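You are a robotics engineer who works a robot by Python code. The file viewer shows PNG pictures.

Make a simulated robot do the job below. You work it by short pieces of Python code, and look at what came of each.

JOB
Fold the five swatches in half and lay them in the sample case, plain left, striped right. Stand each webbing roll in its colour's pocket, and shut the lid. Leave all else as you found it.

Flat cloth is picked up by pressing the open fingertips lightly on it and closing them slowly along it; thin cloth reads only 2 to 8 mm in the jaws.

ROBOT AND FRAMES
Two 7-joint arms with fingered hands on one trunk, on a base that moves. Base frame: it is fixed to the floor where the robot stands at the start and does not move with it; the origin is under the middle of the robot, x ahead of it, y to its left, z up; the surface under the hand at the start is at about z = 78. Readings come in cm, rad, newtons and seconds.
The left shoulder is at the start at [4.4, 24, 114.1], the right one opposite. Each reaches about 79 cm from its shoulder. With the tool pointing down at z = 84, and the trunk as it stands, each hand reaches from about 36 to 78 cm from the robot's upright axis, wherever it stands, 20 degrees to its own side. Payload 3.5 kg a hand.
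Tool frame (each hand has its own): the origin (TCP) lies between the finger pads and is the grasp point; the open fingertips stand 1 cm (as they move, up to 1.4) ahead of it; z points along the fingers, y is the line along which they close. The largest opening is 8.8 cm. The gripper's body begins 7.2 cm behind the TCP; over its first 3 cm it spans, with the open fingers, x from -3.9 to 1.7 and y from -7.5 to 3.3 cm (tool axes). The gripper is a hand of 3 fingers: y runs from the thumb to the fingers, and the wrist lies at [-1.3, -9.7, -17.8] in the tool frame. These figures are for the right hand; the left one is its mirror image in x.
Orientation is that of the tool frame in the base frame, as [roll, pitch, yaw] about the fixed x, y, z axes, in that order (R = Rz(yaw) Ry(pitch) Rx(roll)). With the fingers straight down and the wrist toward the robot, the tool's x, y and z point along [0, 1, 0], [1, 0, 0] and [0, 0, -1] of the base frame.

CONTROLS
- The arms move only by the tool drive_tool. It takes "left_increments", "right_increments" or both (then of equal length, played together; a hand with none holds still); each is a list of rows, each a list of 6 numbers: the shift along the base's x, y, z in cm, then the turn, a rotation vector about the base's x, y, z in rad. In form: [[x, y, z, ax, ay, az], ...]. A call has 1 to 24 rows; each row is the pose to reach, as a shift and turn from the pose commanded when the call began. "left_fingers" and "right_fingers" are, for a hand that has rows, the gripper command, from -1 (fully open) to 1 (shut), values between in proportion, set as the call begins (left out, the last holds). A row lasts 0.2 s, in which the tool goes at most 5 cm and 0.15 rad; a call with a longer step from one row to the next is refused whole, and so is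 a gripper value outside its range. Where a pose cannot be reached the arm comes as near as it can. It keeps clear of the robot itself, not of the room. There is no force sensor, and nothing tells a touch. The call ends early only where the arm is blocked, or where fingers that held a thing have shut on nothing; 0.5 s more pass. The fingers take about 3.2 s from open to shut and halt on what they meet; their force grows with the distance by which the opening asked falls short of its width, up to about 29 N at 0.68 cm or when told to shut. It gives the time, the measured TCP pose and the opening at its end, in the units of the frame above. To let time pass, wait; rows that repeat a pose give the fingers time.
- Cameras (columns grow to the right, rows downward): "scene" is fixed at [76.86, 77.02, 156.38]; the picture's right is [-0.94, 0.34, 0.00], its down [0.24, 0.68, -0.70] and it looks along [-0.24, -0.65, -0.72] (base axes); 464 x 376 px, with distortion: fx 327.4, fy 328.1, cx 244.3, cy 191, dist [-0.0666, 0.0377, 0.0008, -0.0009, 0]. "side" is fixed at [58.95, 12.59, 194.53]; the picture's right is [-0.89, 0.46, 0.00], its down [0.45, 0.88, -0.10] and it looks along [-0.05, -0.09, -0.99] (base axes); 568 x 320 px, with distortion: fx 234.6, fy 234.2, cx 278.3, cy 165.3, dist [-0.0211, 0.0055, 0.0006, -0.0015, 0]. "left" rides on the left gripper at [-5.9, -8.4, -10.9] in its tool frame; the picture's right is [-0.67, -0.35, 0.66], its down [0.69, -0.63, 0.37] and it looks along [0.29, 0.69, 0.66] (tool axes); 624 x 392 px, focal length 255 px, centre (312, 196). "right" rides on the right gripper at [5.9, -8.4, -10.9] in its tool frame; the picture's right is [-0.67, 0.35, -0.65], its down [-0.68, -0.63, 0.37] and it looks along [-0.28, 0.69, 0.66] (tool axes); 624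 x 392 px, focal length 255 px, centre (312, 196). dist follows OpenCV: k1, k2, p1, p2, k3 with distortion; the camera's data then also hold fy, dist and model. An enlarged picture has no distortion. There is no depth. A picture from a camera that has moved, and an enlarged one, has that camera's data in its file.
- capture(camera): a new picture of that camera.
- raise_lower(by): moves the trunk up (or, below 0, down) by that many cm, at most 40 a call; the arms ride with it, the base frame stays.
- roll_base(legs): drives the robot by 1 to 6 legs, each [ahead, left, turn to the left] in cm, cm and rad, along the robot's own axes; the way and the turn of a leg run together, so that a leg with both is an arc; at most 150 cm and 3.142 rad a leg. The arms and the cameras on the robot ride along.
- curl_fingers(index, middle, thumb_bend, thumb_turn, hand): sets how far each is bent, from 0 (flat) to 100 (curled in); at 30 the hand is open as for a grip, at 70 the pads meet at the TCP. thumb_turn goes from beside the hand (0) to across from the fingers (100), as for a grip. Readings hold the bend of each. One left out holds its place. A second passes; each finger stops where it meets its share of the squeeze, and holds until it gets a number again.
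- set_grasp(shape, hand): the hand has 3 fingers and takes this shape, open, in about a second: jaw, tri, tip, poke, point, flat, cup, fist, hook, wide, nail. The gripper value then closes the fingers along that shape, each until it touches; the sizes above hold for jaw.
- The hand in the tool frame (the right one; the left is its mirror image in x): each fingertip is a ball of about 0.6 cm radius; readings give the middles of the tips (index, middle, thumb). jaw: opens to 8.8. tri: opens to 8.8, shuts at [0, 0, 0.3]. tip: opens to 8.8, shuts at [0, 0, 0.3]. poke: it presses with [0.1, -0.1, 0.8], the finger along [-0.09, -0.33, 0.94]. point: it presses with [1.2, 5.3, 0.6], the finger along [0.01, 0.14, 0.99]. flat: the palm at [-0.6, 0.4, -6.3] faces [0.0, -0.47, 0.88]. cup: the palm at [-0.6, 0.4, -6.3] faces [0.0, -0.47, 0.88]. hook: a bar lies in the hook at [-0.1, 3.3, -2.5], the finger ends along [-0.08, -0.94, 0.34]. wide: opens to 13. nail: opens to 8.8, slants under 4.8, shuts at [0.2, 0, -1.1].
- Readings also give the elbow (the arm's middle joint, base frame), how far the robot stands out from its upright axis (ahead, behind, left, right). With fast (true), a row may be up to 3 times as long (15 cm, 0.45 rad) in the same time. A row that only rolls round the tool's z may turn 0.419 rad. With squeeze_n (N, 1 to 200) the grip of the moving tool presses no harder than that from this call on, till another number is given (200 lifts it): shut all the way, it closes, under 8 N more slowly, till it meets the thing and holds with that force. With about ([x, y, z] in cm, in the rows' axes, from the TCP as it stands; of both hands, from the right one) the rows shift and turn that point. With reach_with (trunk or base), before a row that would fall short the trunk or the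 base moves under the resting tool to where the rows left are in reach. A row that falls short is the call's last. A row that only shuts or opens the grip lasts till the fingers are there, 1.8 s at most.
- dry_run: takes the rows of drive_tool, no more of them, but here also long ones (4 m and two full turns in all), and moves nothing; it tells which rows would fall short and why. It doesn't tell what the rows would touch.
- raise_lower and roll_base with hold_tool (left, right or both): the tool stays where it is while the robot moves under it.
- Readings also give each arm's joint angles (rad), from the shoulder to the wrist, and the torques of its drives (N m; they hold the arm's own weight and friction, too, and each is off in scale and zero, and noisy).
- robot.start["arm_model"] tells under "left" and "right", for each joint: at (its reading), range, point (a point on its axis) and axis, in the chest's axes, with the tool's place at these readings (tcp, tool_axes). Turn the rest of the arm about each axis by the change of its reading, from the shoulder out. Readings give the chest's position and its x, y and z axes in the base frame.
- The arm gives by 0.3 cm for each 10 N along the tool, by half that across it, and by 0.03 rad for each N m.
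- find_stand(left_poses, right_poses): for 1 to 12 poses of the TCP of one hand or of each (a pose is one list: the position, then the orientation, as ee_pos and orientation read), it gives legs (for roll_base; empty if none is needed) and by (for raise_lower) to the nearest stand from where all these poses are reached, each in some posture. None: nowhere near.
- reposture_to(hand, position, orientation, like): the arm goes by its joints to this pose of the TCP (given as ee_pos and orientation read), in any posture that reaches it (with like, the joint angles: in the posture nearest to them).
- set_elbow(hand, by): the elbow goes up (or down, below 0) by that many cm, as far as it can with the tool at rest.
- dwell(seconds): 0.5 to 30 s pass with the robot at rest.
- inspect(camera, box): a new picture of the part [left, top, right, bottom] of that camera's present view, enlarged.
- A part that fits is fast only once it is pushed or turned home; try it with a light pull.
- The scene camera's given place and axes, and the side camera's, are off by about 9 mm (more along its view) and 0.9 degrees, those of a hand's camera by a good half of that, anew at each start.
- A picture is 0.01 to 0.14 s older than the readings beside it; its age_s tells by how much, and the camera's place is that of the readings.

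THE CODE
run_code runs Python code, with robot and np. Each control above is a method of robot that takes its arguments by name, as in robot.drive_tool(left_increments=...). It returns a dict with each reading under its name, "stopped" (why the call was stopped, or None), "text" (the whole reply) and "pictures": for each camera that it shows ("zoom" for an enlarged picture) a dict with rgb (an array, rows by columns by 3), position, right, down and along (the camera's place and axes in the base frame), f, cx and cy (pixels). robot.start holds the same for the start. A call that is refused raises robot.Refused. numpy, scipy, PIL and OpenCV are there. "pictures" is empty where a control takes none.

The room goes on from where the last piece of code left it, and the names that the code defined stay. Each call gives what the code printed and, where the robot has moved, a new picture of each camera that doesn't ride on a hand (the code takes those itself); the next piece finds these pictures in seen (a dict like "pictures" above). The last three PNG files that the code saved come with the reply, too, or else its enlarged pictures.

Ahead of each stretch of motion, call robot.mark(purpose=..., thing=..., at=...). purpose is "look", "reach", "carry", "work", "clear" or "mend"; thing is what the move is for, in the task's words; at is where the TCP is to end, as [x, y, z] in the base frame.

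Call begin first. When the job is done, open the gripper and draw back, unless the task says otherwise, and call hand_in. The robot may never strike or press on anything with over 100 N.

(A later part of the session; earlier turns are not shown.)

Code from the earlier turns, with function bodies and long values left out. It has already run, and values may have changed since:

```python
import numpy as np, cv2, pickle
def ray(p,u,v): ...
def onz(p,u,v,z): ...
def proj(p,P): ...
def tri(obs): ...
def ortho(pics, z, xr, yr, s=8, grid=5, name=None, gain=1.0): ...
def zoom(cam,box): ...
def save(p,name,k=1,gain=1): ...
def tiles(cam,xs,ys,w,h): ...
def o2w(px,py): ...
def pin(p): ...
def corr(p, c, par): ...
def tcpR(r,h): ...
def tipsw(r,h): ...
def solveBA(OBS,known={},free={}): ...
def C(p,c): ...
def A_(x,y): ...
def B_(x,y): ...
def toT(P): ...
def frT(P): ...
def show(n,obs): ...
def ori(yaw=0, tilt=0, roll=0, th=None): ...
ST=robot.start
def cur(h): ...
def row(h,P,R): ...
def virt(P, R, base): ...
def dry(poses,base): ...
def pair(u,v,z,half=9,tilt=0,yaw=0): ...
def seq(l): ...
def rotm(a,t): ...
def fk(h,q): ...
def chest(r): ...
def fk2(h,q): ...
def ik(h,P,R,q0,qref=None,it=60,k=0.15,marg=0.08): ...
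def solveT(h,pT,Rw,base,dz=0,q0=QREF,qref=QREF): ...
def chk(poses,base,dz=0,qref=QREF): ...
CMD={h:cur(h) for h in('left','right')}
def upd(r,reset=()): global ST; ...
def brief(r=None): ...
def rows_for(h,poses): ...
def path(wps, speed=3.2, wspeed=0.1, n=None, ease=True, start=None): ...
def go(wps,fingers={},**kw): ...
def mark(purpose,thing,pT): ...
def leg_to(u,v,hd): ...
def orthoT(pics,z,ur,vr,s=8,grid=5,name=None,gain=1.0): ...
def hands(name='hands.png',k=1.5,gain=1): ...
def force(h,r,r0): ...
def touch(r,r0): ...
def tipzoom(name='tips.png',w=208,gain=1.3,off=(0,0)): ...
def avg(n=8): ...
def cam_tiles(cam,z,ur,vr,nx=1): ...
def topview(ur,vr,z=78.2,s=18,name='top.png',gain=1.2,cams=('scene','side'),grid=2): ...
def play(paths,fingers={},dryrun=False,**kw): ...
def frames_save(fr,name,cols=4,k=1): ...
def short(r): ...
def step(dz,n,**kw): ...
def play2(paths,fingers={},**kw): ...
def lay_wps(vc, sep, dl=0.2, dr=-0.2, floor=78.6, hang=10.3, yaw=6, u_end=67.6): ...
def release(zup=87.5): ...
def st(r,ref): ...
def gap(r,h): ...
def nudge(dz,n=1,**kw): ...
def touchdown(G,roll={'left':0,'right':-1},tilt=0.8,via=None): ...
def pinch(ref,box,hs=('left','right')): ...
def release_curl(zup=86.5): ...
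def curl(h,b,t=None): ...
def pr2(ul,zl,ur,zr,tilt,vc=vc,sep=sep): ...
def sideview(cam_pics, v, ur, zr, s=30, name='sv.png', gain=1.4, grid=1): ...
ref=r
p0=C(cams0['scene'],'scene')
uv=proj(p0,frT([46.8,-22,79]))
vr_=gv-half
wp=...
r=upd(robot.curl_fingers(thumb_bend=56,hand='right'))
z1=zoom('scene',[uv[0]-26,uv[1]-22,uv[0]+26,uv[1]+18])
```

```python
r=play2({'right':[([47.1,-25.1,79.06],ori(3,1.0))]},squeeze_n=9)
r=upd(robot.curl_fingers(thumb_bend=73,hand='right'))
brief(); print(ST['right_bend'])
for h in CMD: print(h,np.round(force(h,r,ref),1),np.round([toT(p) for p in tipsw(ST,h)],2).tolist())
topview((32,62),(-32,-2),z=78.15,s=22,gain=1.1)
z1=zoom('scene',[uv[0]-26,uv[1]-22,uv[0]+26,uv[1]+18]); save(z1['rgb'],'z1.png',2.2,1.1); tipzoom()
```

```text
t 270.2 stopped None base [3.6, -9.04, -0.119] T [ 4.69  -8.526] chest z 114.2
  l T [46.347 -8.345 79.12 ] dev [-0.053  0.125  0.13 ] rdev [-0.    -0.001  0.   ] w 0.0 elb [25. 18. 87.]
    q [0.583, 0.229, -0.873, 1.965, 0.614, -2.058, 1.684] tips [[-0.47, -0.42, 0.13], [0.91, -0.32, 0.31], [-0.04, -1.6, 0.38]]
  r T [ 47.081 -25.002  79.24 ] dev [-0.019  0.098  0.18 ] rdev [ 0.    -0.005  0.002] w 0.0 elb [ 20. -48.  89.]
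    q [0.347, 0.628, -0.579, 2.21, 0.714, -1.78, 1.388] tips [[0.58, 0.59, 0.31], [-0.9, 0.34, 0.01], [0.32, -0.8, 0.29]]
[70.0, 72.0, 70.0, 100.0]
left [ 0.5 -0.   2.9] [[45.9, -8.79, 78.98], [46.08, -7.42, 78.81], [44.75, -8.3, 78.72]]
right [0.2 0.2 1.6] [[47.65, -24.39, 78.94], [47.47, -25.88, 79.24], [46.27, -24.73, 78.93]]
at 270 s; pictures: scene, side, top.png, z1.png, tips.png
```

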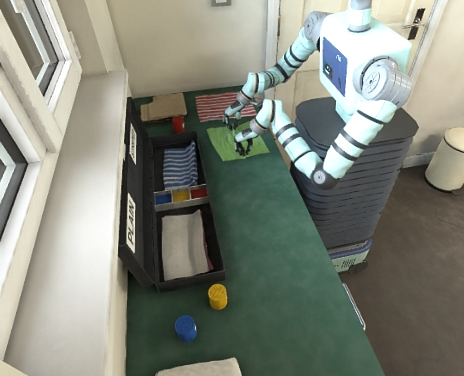

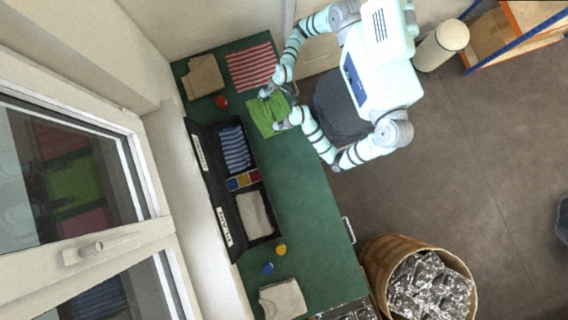

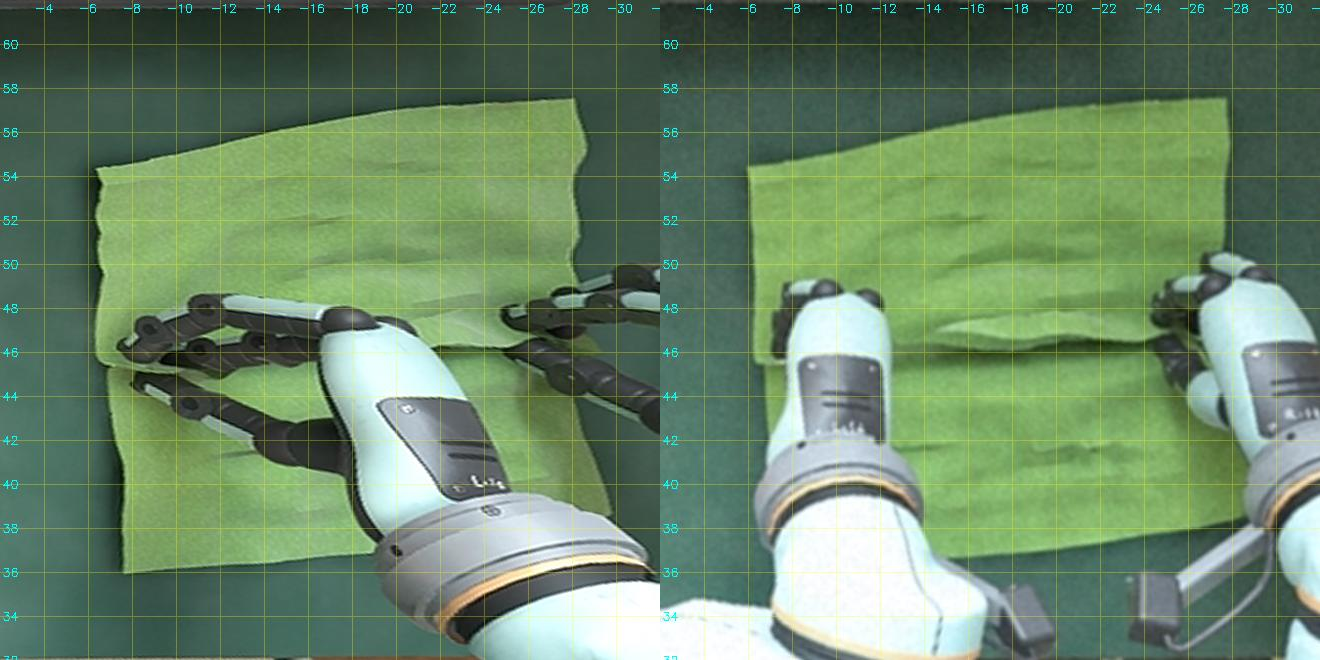

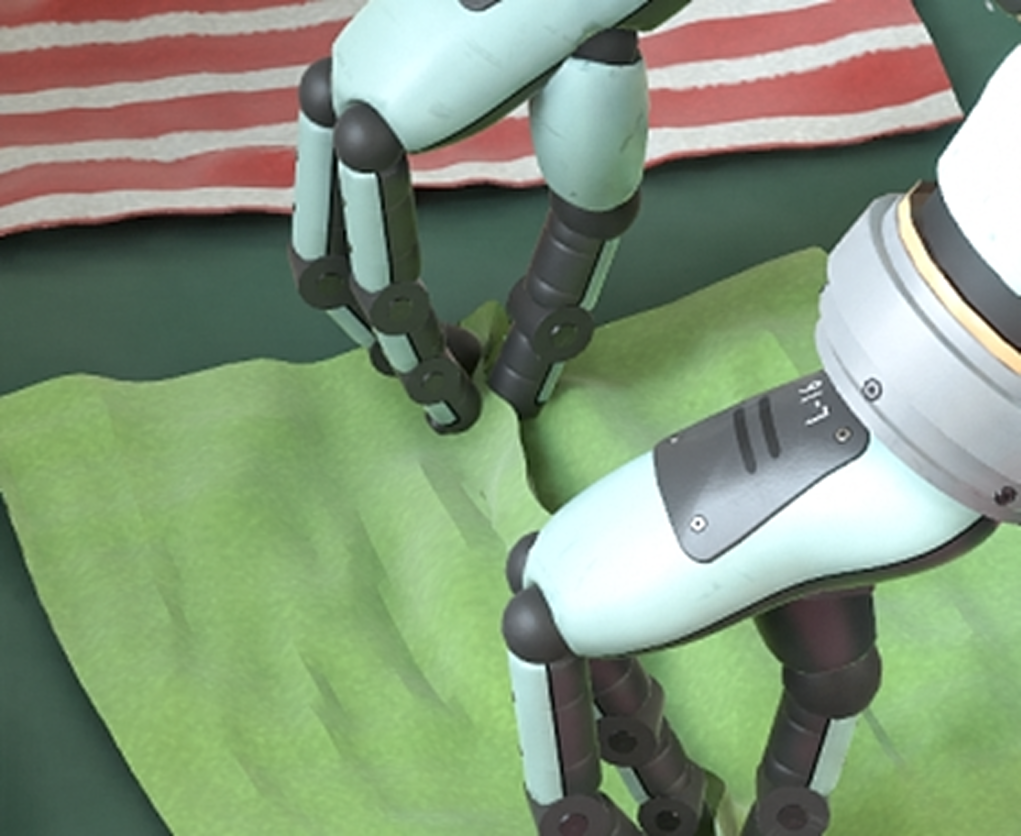

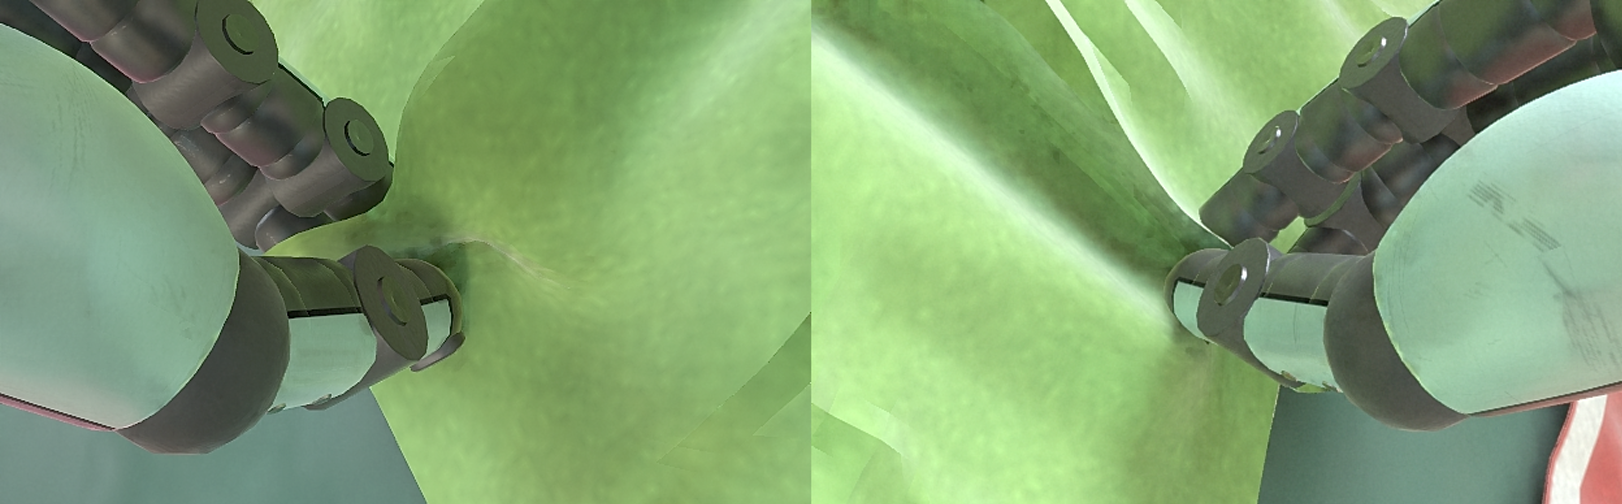

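```python
mark('carry','green plain swatch',[50,-4,93])
def prg(u,v,z,tilt,sep=16.75,dl=0.8,dz=0): return {'left':([u+dl,v+sep/2,z+dz],ori(-3,tilt)),'right':([u,v-sep/2,z],ori(3,tilt))}
w=[{'left':([46.5,-8.45,80.6],ori(-3,0.7)),'right':([46.9,-25.1,80.6],ori(3,1))},prg(46.3,-16.75,84,1,dl=0.4),prg(46.5,-16.5,89,2),prg(48,-13.5,93,4),prg(50,-8,94,5)]
P=path(seq(w),speed=1.9); print(len(P['left']))
r=play2(P); brief()
uv2=proj(p0,frT([50,-8,88]))
z1=zoom('scene',[uv2[0]-40,uv2[1]-40,uv2[0]+40,uv2[1]+35]); save(z1['rgb'],'z1.png',2.2,1.1); hands()
```

```text
15
t 274.5 stopped None base [3.6, -9.04, -0.119] T [ 4.69  -8.526] chest z 114.18
  l T [50.783  0.46  94.   ] dev [-0.017  0.085  0.   ] rdev [-0. -0.  0.] w 0.0 elb [32. 23. 93.]
    q [0.787, 0.424, -0.541, 2.236, 1.239, -2.51, 1.845] tips [[-0.47, -0.42, 0.13], [0.86, -0.42, 0.18], [0.13, -1.61, 0.33]]
  r T [ 49.932 -16.253  94.07 ] dev [-0.068  0.122  0.07 ] rdev [ 0.002 -0.    -0.   ] w 0.0 elb [ 31. -38.  92.]
    q [0.768, 0.339, -0.539, 2.246, 1.241, -2.616, 1.89] tips [[0.51, 0.55, 0.41], [-0.9, 0.34, 0.01], [0.38, -0.7, 0.16]]
at 274 s; pictures: scene, side, z1.png, hands.png
```

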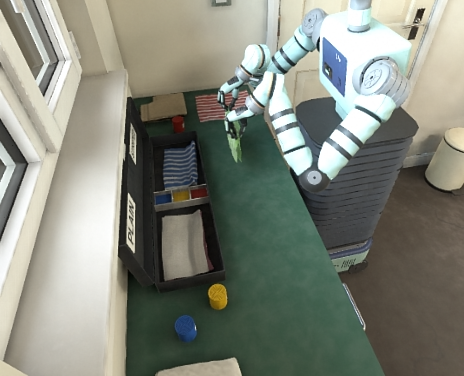

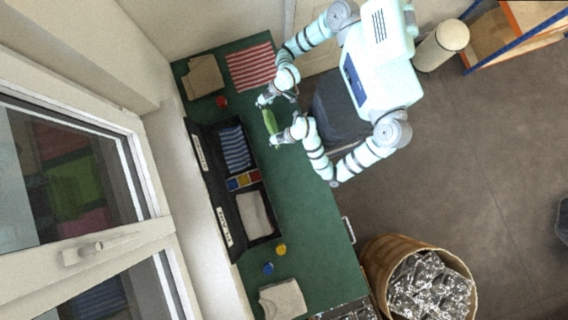

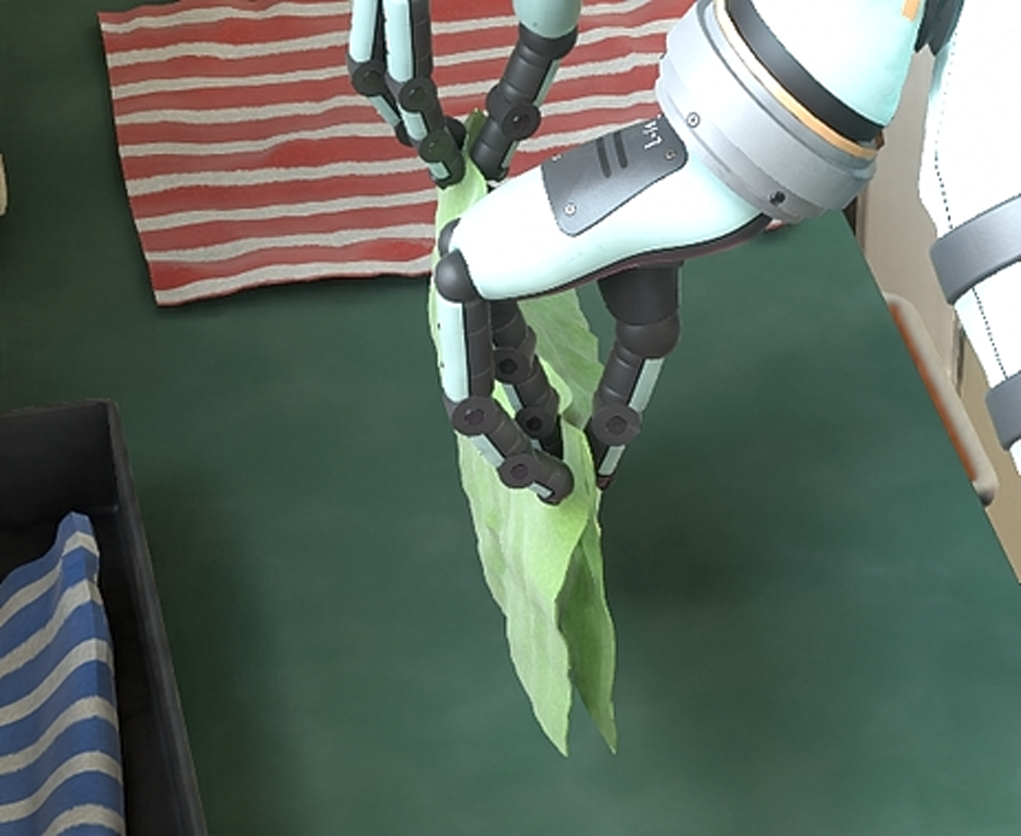

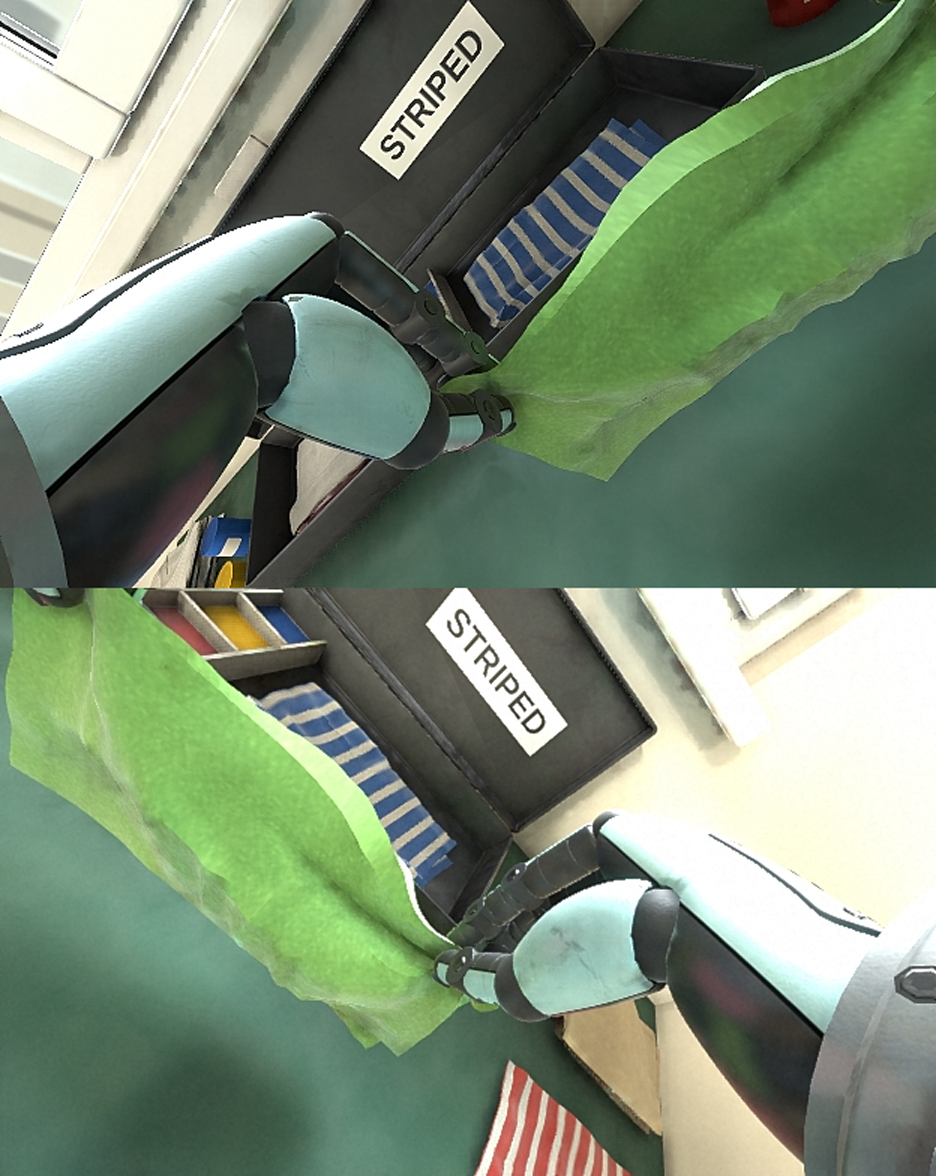

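```python
a,b=hands(name=None); a=C(a,'left'); b=C(b,'right'); zs=C(z1,'scene')
P_,e=tri([(zs,614/2.2,753/2.2),(a,608/1.5,480/1.5),(b,12/1.5,(765-588)/1.5)]); print('left near corner',toT(P_),e)
for px in((397,467),(368,459)):
    print([np.round(toT(onz(b,px[0]/1.5,px[1]/1.5,z)),1) for z in(85.5,84.5,83.5,82.5)])
zr=zoom('right',[180,250,340,350]); save(zr['rgb'],'z2.png',1.5)
topview((60,82),(11,44),z=79.0,s=22,gain=1.2)
```

```text
left near corner [49.032  1.921 83.543] [0.06, 0.06, 0.04]
[array([ 49.4, -19.5,  85.5]), array([ 49.8, -20. ,  84.5]), array([ 50.3, -20.5,  83.5]), array([ 50.8, -21. ,  82.5])]
[array([ 48.7, -17.9,  85.5]), array([ 49.1, -18.3,  84.5]), array([ 49.6, -18.6,  83.5]), array([ 50.1, -19. ,  82.5])]
at 274 s; pictures: z2.png, top.png
```

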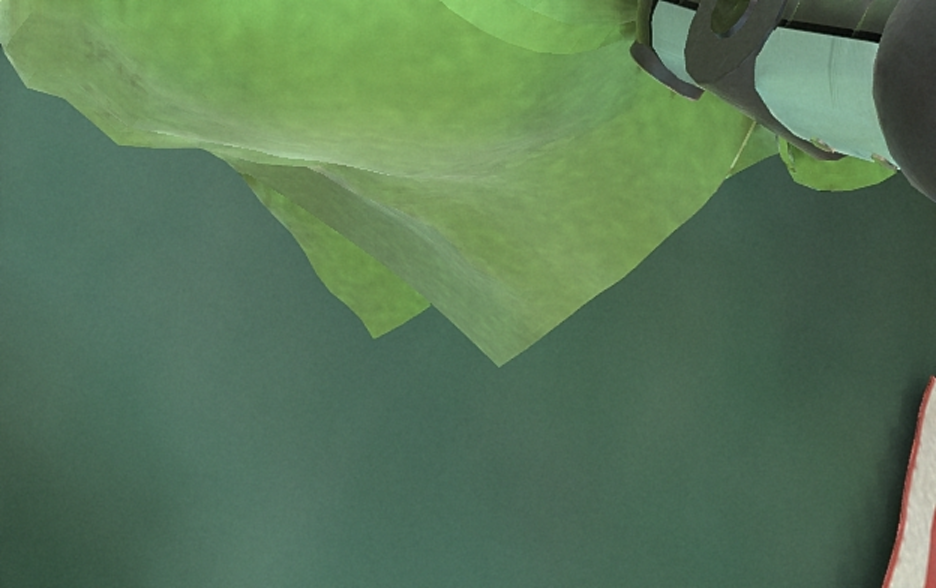

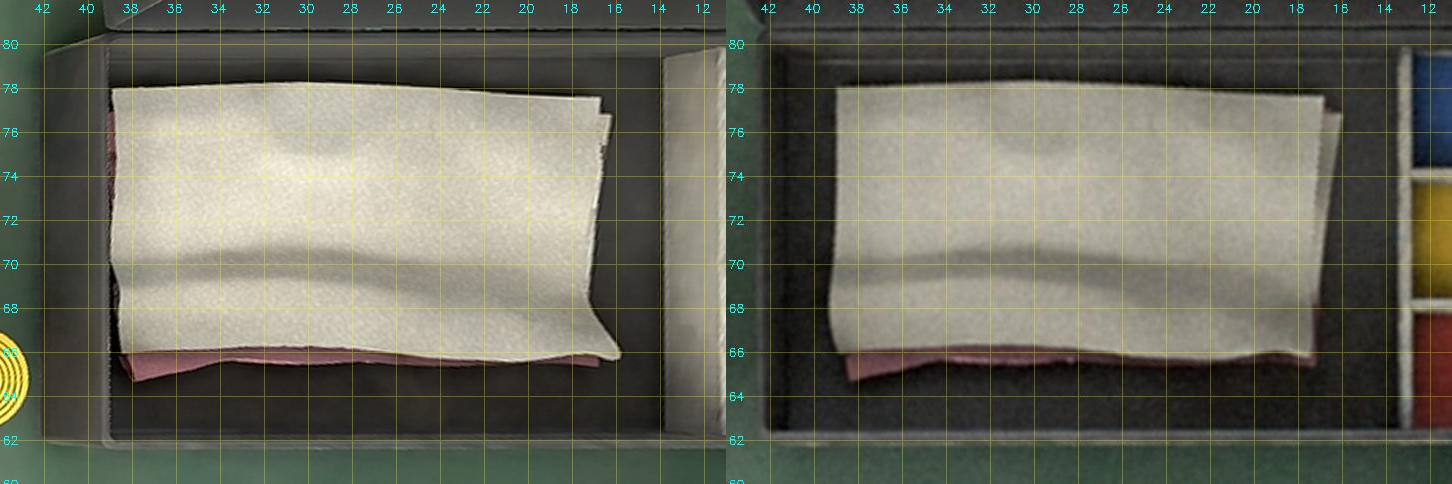

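```python
gvc=28.0
app=[prg(56,gvc,95.5,6),prg(63,gvc,95.3,2),prg(65.2,gvc,92.5,0)]
lay=[prg(65.8,gvc,90.8,0),prg(68,gvc,88.8,0),prg(70.5,gvc,86.2,2),prg(73,gvc,83.4,5),prg(75.0,gvc,81.0,6)]
for bv in(19,23):
    chk(seq([app[0],app[2],lay[2],lay[-1],prg(76.5,gvc,83,8)]),(4.7,bv,0))
print({k:v for k,v in ST.items() if 'stand' in k or 'extent' in k or 'out' in k})
print(ST['text'][-900:])
```

```text
base (4.7, 19, 0) 0
  l [56.8   36.375 95.5  ] err 0.0 0.00 q [ 0.79  0.66 -0.37  2.09  1.2  -2.11  1.47] elbow [31. 57. 96.]
  l [66.    36.375 92.5  ] err 0.0 0.00 q [ 0.96  0.56 -0.4   1.59  1.1  -1.85  1.16] elbow [35. 53. 99.]
  l [71.3   36.375 86.2  ] err 0.0 0.00 q [ 1.    0.5  -0.48  1.27  0.89 -1.46  0.94] elbow [36. 51. 99.]
  l [75.8   36.375 81.   ] err 0.0 0.00 q [ 1.07  0.41 -0.56  0.9   0.74 -1.05  0.76] elbow [37. 48. 99.]
  l [77.3   36.375 83.   ] err 0.0 0.00 q [ 1.12  0.41 -0.56  0.86  0.74 -1.03  0.74] elbow [ 38.  48. 101.]
  r [56.    19.625 95.5  ] err 0.0 0.00 q [ 1.03  0.21 -0.63  1.85  1.03 -2.33  1.75] elbow [36. -5. 96.]
  r [65.2   19.625 92.5  ] err 0.0 0.00 q [ 1.19  0.21 -0.61  1.35  0.94 -1.89  1.41] elbow [ 38.  -3. 101.]
  r [70.5   19.625 86.2  ] err 0.0 0.00 q [ 1.23  0.15 -0.67  0.98  0.74 -1.45  1.19] elbow [ 38.  -1. 101.]
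  r [75.    19.625 81.   ] err 0.0 0.00 q [ 1.4  -0.01 -0.76  0.33  0.62 -0.88  0.97] elbow [ 38.   5. 105.]
  r [76.5   19.625 83.   ] err 0.2 0.00 q [ 1.48 -0.05 -0.77  0.19  0.65 -0.79  0.9 ] elbow [ 39.   7. 107.]
base (4.7, 23, 0) 0
  l [56.8   36.375 95.5  ] err 0.0 0.00 q [ 0.85  0.56 -0.44  2.06  1.17 -2.19  1.56] elbow [33. 58. 96.]
  l [66.    36.375 92.5  ] err 0.0 0.00 q [ 1.01  0.49 -0.46  1.56  1.06 -1.88  1.23] elbow [36. 55. 99.]
  l [71.3   36.375 86.2  ] err 0.0 0.00 q [ 1.04  0.43 -0.53  1.23  0.85 -1.47  1.01] elbow [37. 53. 99.]
  l [75.8   36.375 81.   ] err 0.0 0.00 q [ 1.12  0.34 -0.6   0.86  0.7  -1.06  0.84] elbow [ 38.  50. 100.]
  l [77.3   36.375 83.   ] err 0.0 0.00 q [ 1.16  0.34 -0.6   0.81  0.7  -1.03  0.82] elbow [ 39.  49. 101.]
  r [56.    19.625 95.5  ] err 0.0 0.00 q [ 0.97  0.31 -0.59  1.94  1.09 -2.33  1.72] elbow [35. -4. 96.]
  r [65.2   19.625 92.5  ] err 0.0 0.00 q [ 1.13  0.29 -0.57  1.44  0.98 -1.91  1.38] elbow [ 38.  -2. 100.]
  r [70.5   19.625 86.2  ] err 0.0 0.00 q [ 1.16  0.24 -0.64  1.1   0.77 -1.48  1.16] elbow [ 38.  -0. 100.]
  r [75.    19.625 81.   ] err 0.0 0.00 q [ 1.26  0.14 -0.71  0.64  0.62 -1.02  1.  ] elbow [ 39.   4. 102.]
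  r [76.5   19.625 83.   ] err 0.0 0.00 q [ 1.31  0.13 -0.71  0.59  0.62 -0.98  0.97] elbow [ 39.   4. 103.]
{"left joints allow a turn about the tool's z of": [2.967, -0.175], "right joints allow a turn about the tool's z of": [0.524, -3.142], 'stands out': [49.0, 26.0, 39.0, 37.0]}
39, -2.51, 1.845]
left_joint torques: [10.17, 0.96, 4.08, 2.11, -0.21, -0.1, -0.03]
left_elbow: [34.2, 19.1, 92.9]
right_ee_pos: [47.54, -22.3, 94.07]
right_orientation: [3.054, -0.002, 1.499]
right_grip_width: 0.0
right_shape: fingers
right_bend: [69.0, 72.0, 69.0, 99.0]
right_fingertips: [[0.51, 0.55, 0.41], [-0.9, 0.34, 0.01], [0.38, -0.7, 0.16]]
right_joint angles: [0.768, 0.339, -0.539, 2.246, 1.241, -2.616, 1.89]
right_joint torques: [9.34, 0.86, 3.06, 2.61, -0.16, 0.04, 0.13]
right_elbow: [26.3, -41.6, 91.7]
left joints allow a turn about the tool's z of: [2.967, -0.175]
right joints allow a turn about the tool's z of: [0.524, -3.142]
trunk travel left (down, up): [-21.9, 23.6]
robot x, y, heading: [3.6, -9.04, -0.119]
stands out: [49.0, 26.0, 39.0, 37.0]
chest position: [5.28, -9.39, 114.18]
chest axes: [[0.9815, -0.1188, -0.1498], [0.1202, 0.9928, 0.0], [0.1487, -0.018, 0.9887]]
at 274 s; pictures: none, as the robot has not moved
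```

```python
mark('carry','green plain swatch',[75.8,36.4,81])
r=upd(robot.roll_base(legs=[leg_to(4.7,24.5,0)]),('left','right')); brief()
app=[prg(56,gvc-0.8,95.8,5),prg(63,gvc,95.6,2),prg(65.0,gvc,92.8,0)]
P=path(seq(app),speed=2.4); print(len(P['left']),play(P,dryrun=True)['text'][:60])
r=play2(P); brief()
uv2=proj(p0,frT([67,28,85]))
z1=zoom('scene',[uv2[0]-55,uv2[1]-60,uv2[0]+55,uv2[1]+50]); save(z1['rgb'],'z1.png',2.2,1.1); hands()
```

```text
t 277.1 stopped None base [7.11, 23.55, -0.119] T [ 4.145 24.248] chest z 114.18
  l T [50.801 33.405 93.99 ] dev [0. 0. 0.] rdev [0. 0. 0.] w 0.0 elb [32. 56. 93.]
    q [0.787, 0.422, -0.541, 2.238, 1.241, -2.513, 1.848] tips [[-0.47, -0.42, 0.13], [0.86, -0.42, 0.18], [0.13, -1.61, 0.33]]
  r T [49.97  16.694 94.13 ] dev [0. 0. 0.] rdev [0. 0. 0.] w 0.0 elb [31. -5. 92.]
    q [0.77, 0.335, -0.538, 2.243, 1.248, -2.628, 1.895] tips [[0.51, 0.55, 0.41], [-0.9, 0.34, 0.01], [0.38, -0.7, 0.16]]
10 every row is in reach
left fingertips at the last pose, as n
t 279.5 stopped None base [7.11, 23.55, -0.119] T [ 4.145 24.248] chest z 114.18
  l T [65.829 36.295 92.86 ] dev [ 0.029 -0.08   0.06 ] rdev [0.003 0.    0.   ] w 0.0 elb [37. 55. 99.]
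    q [1.016, 0.461, -0.463, 1.593, 1.063, -1.929, 1.279] tips [[-0.47, -0.42, 0.13], [0.86, -0.42, 0.18], [0.13, -1.61, 0.33]]
  r T [65.04  19.569 92.8  ] dev [ 0.04  -0.056  0.   ] rdev [ 0.005  0.002 -0.005] w 0.0 elb [38. -2. 99.]
    q [1.094, 0.325, -0.55, 1.524, 1.011, -1.967, 1.407] tips [[0.51, 0.55, 0.41], [-0.9, 0.34, 0.01], [0.38, -0.7, 0.16]]
at 280 s; pictures: scene, side, z1.png, hands.png
```

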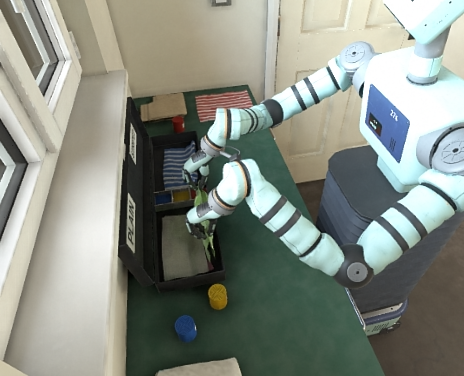

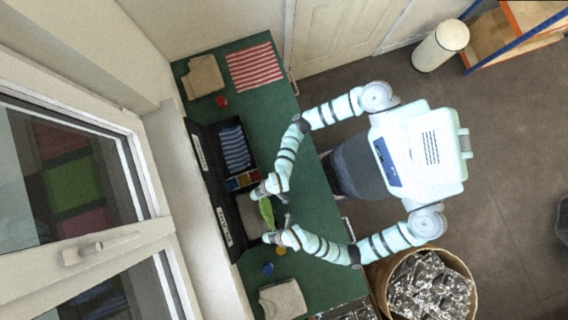

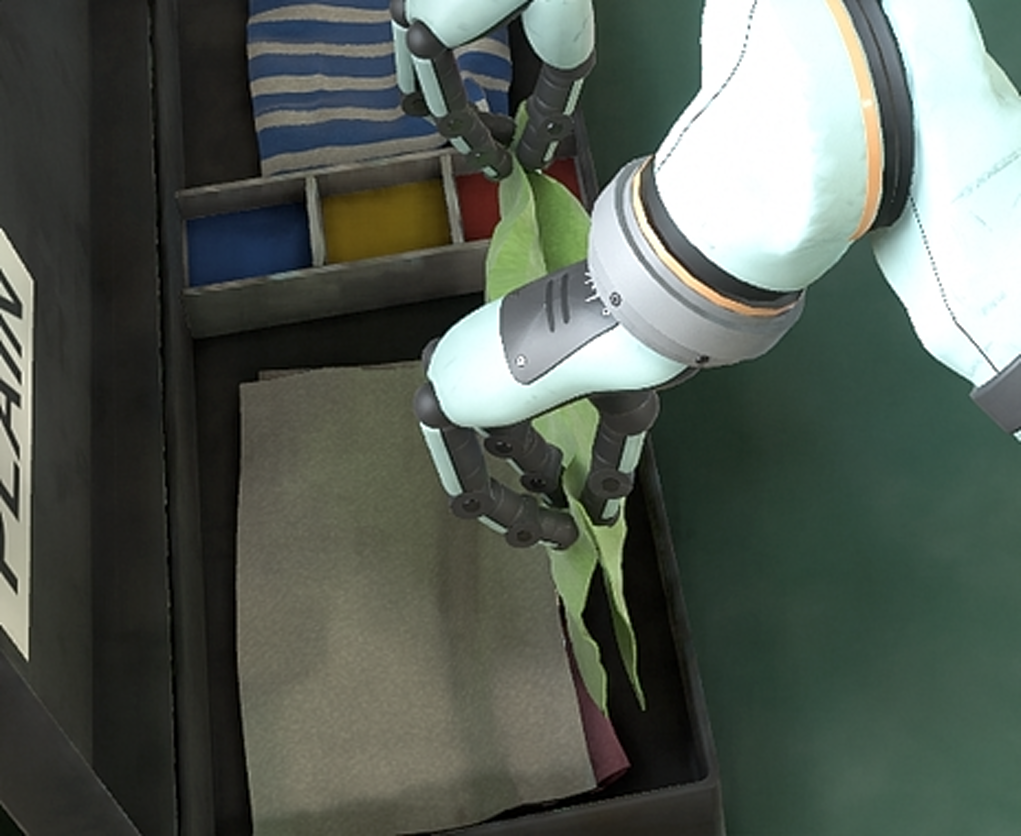

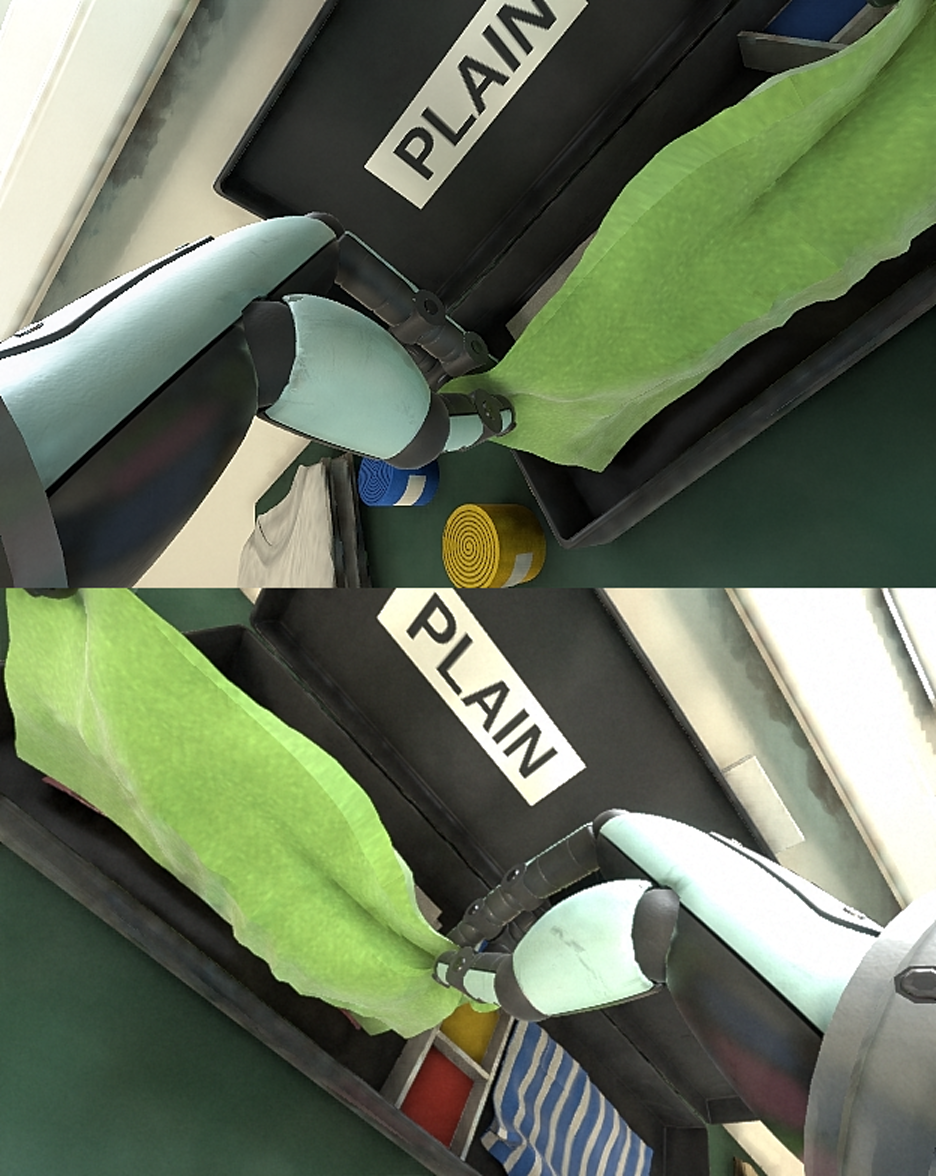

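```python
lay=[prg(65.4,gvc,91,0),prg(66.4,gvc,89.5,0),prg(68.6,gvc,87.5,1),prg(71,gvc,85.2,4),prg(73.2,gvc,83.1,7),prg(75.0,gvc,81.2,9)]
P=path(seq(lay),speed=1.4); print(len(P['left']),play(P,dryrun=True)['text'][:60])
r=play2(P); brief()
uv2=proj(p0,frT([71,28,81]))
z1=zoom('scene',[uv2[0]-55,uv2[1]-60,uv2[0]+55,uv2[1]+50]); save(z1['rgb'],'z1.png',2.2,1.3); hands(); topview((60,82),(11,44),z=79.5,s=22,gain=1.3)
```

```text
15 every row is in reach
left fingertips at the last pose, as n
t 283.0 stopped None base [7.11, 23.55, -0.119] T [ 4.145 24.248] chest z 114.17
  l T [75.811 36.248 81.19 ] dev [ 0.011 -0.127 -0.01 ] rdev [0.005 0.001 0.   ] w 0.0 elb [38. 51. 99.]
    q [1.084, 0.344, -0.628, 0.953, 0.616, -1.07, 0.937] tips [[-0.47, -0.42, 0.13], [0.86, -0.42, 0.18], [0.13, -1.61, 0.33]]
  r T [74.99  19.539 81.21 ] dev [-0.01  -0.086  0.01 ] rdev [ 0.003 -0.003  0.004] w 0.0 elb [ 39.   2. 100.]
    q [1.164, 0.23, -0.737, 0.871, 0.571, -1.079, 1.091] tips [[0.51, 0.55, 0.41], [-0.9, 0.34, 0.01], [0.38, -0.7, 0.16]]
at 283 s; pictures: scene, side, z1.png, hands.png, top.png
```

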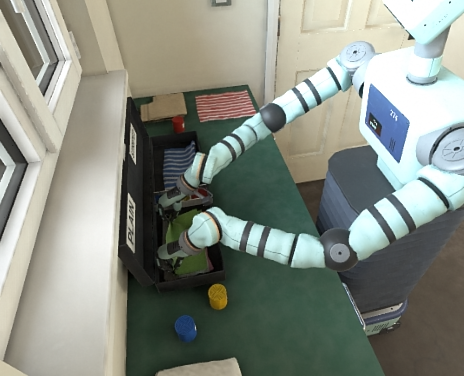

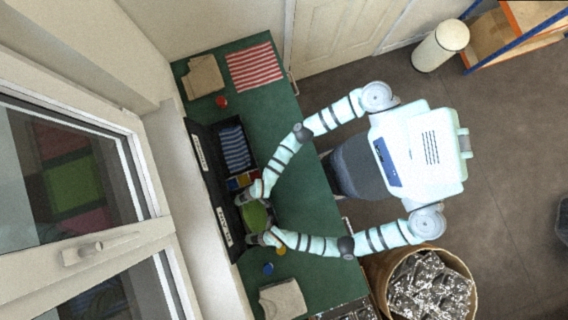

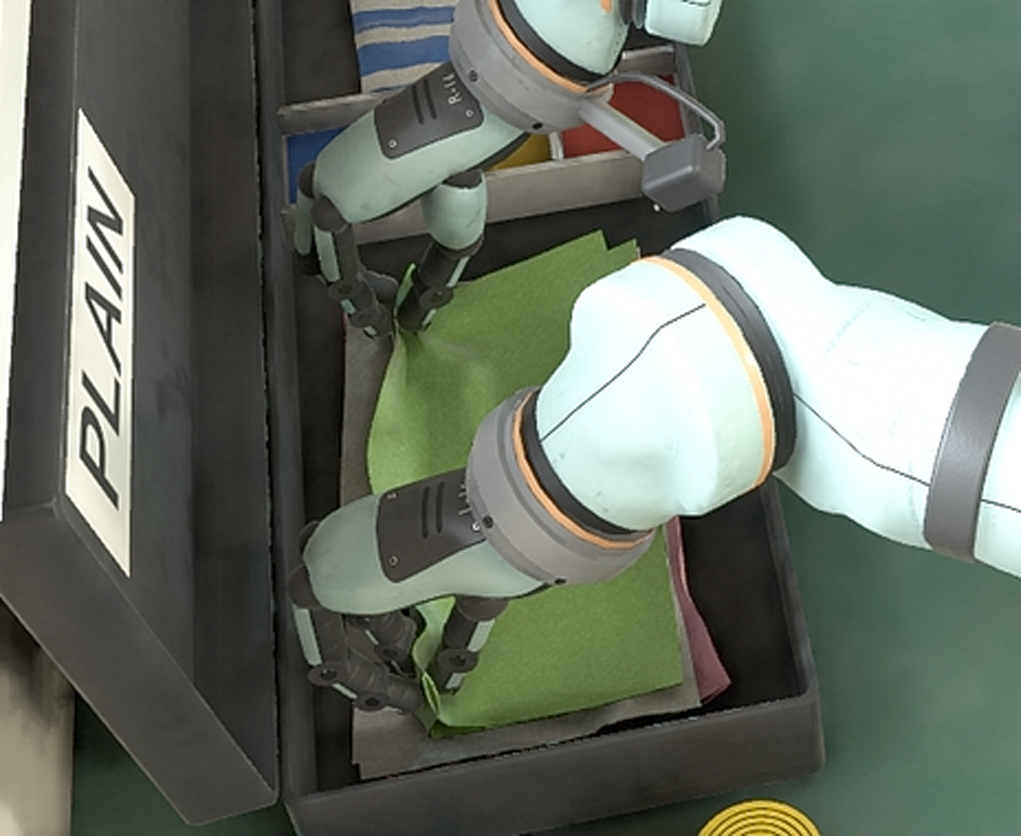

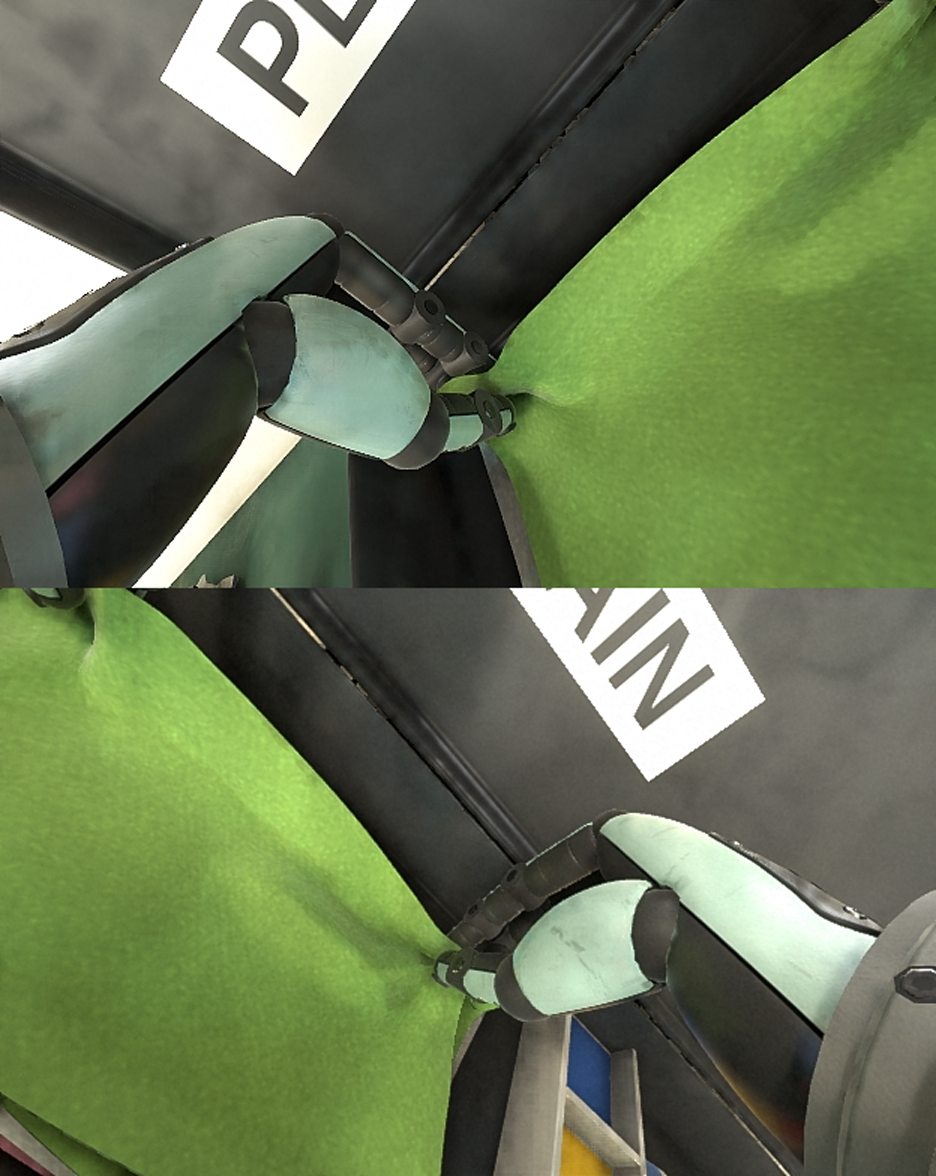

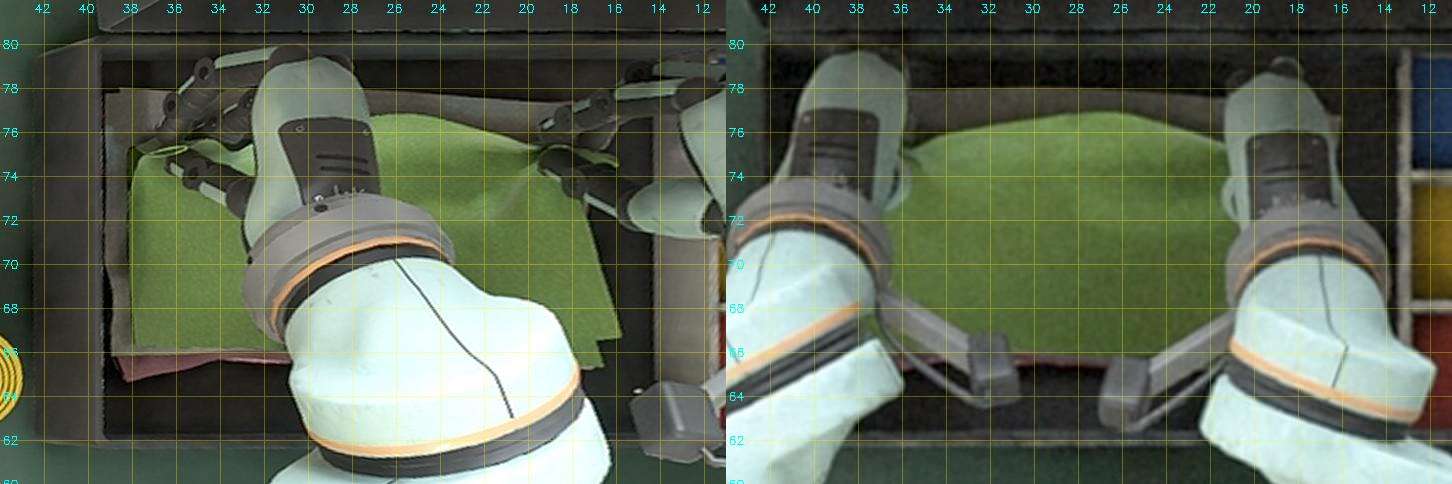

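```python
mark('clear','green plain swatch',[72,36.4,88])
for h in('right','left'): upd(robot.curl_fingers(index=60,middle=60,thumb_bend=66 if h=='right' else 64,hand=h))
rows={}
for h in CMD:
    p=toT(CMD[h][0]); R=CMD[h][1]
    rows[h]=[(p+d,R) for d in ([0.05,0,0.5],[0.25,0,1.5],[0.5,0,2.8],[0.2,0,4.4],[-1.2,0,6.0],[-3.2,0,7.0])]
r=play2(rows); brief()
z1=zoom('scene',[uv2[0]-55,uv2[1]-60,uv2[0]+55,uv2[1]+50]); save(z1['rgb'],'z1.png',2.2,1.3); hands(); topview((60,82),(11,44),z=79.5,s=22,gain=1.3)
```

```text
t 288.0 stopped None base [7.11, 23.55, -0.119] T [ 4.145 24.248] chest z 114.2
  l T [72.524 36.262 88.24 ] dev [-0.076 -0.113  0.04 ] rdev [0.005 0.001 0.   ] w 1.57 elb [37. 54. 99.]
    q [1.035, 0.433, -0.557, 1.318, 0.744, -1.422, 1.072] tips [[-0.53, 1.59, 0.38], [0.91, 1.63, 0.27], [0.12, -1.41, 0.24]]
  r T [71.755 19.539 88.22 ] dev [-0.045 -0.086  0.02 ] rdev [ 0.003 -0.003  0.003] w 1.38 elb [ 38.  -2. 100.]
    q [1.122, 0.326, -0.672, 1.251, 0.703, -1.443, 1.218] tips [[0.46, 1.68, 0.31], [-0.94, 1.76, 0.38], [0.37, -1.21, 0.15]]
at 288 s; pictures: scene, side, z1.png, hands.png, top.png
```

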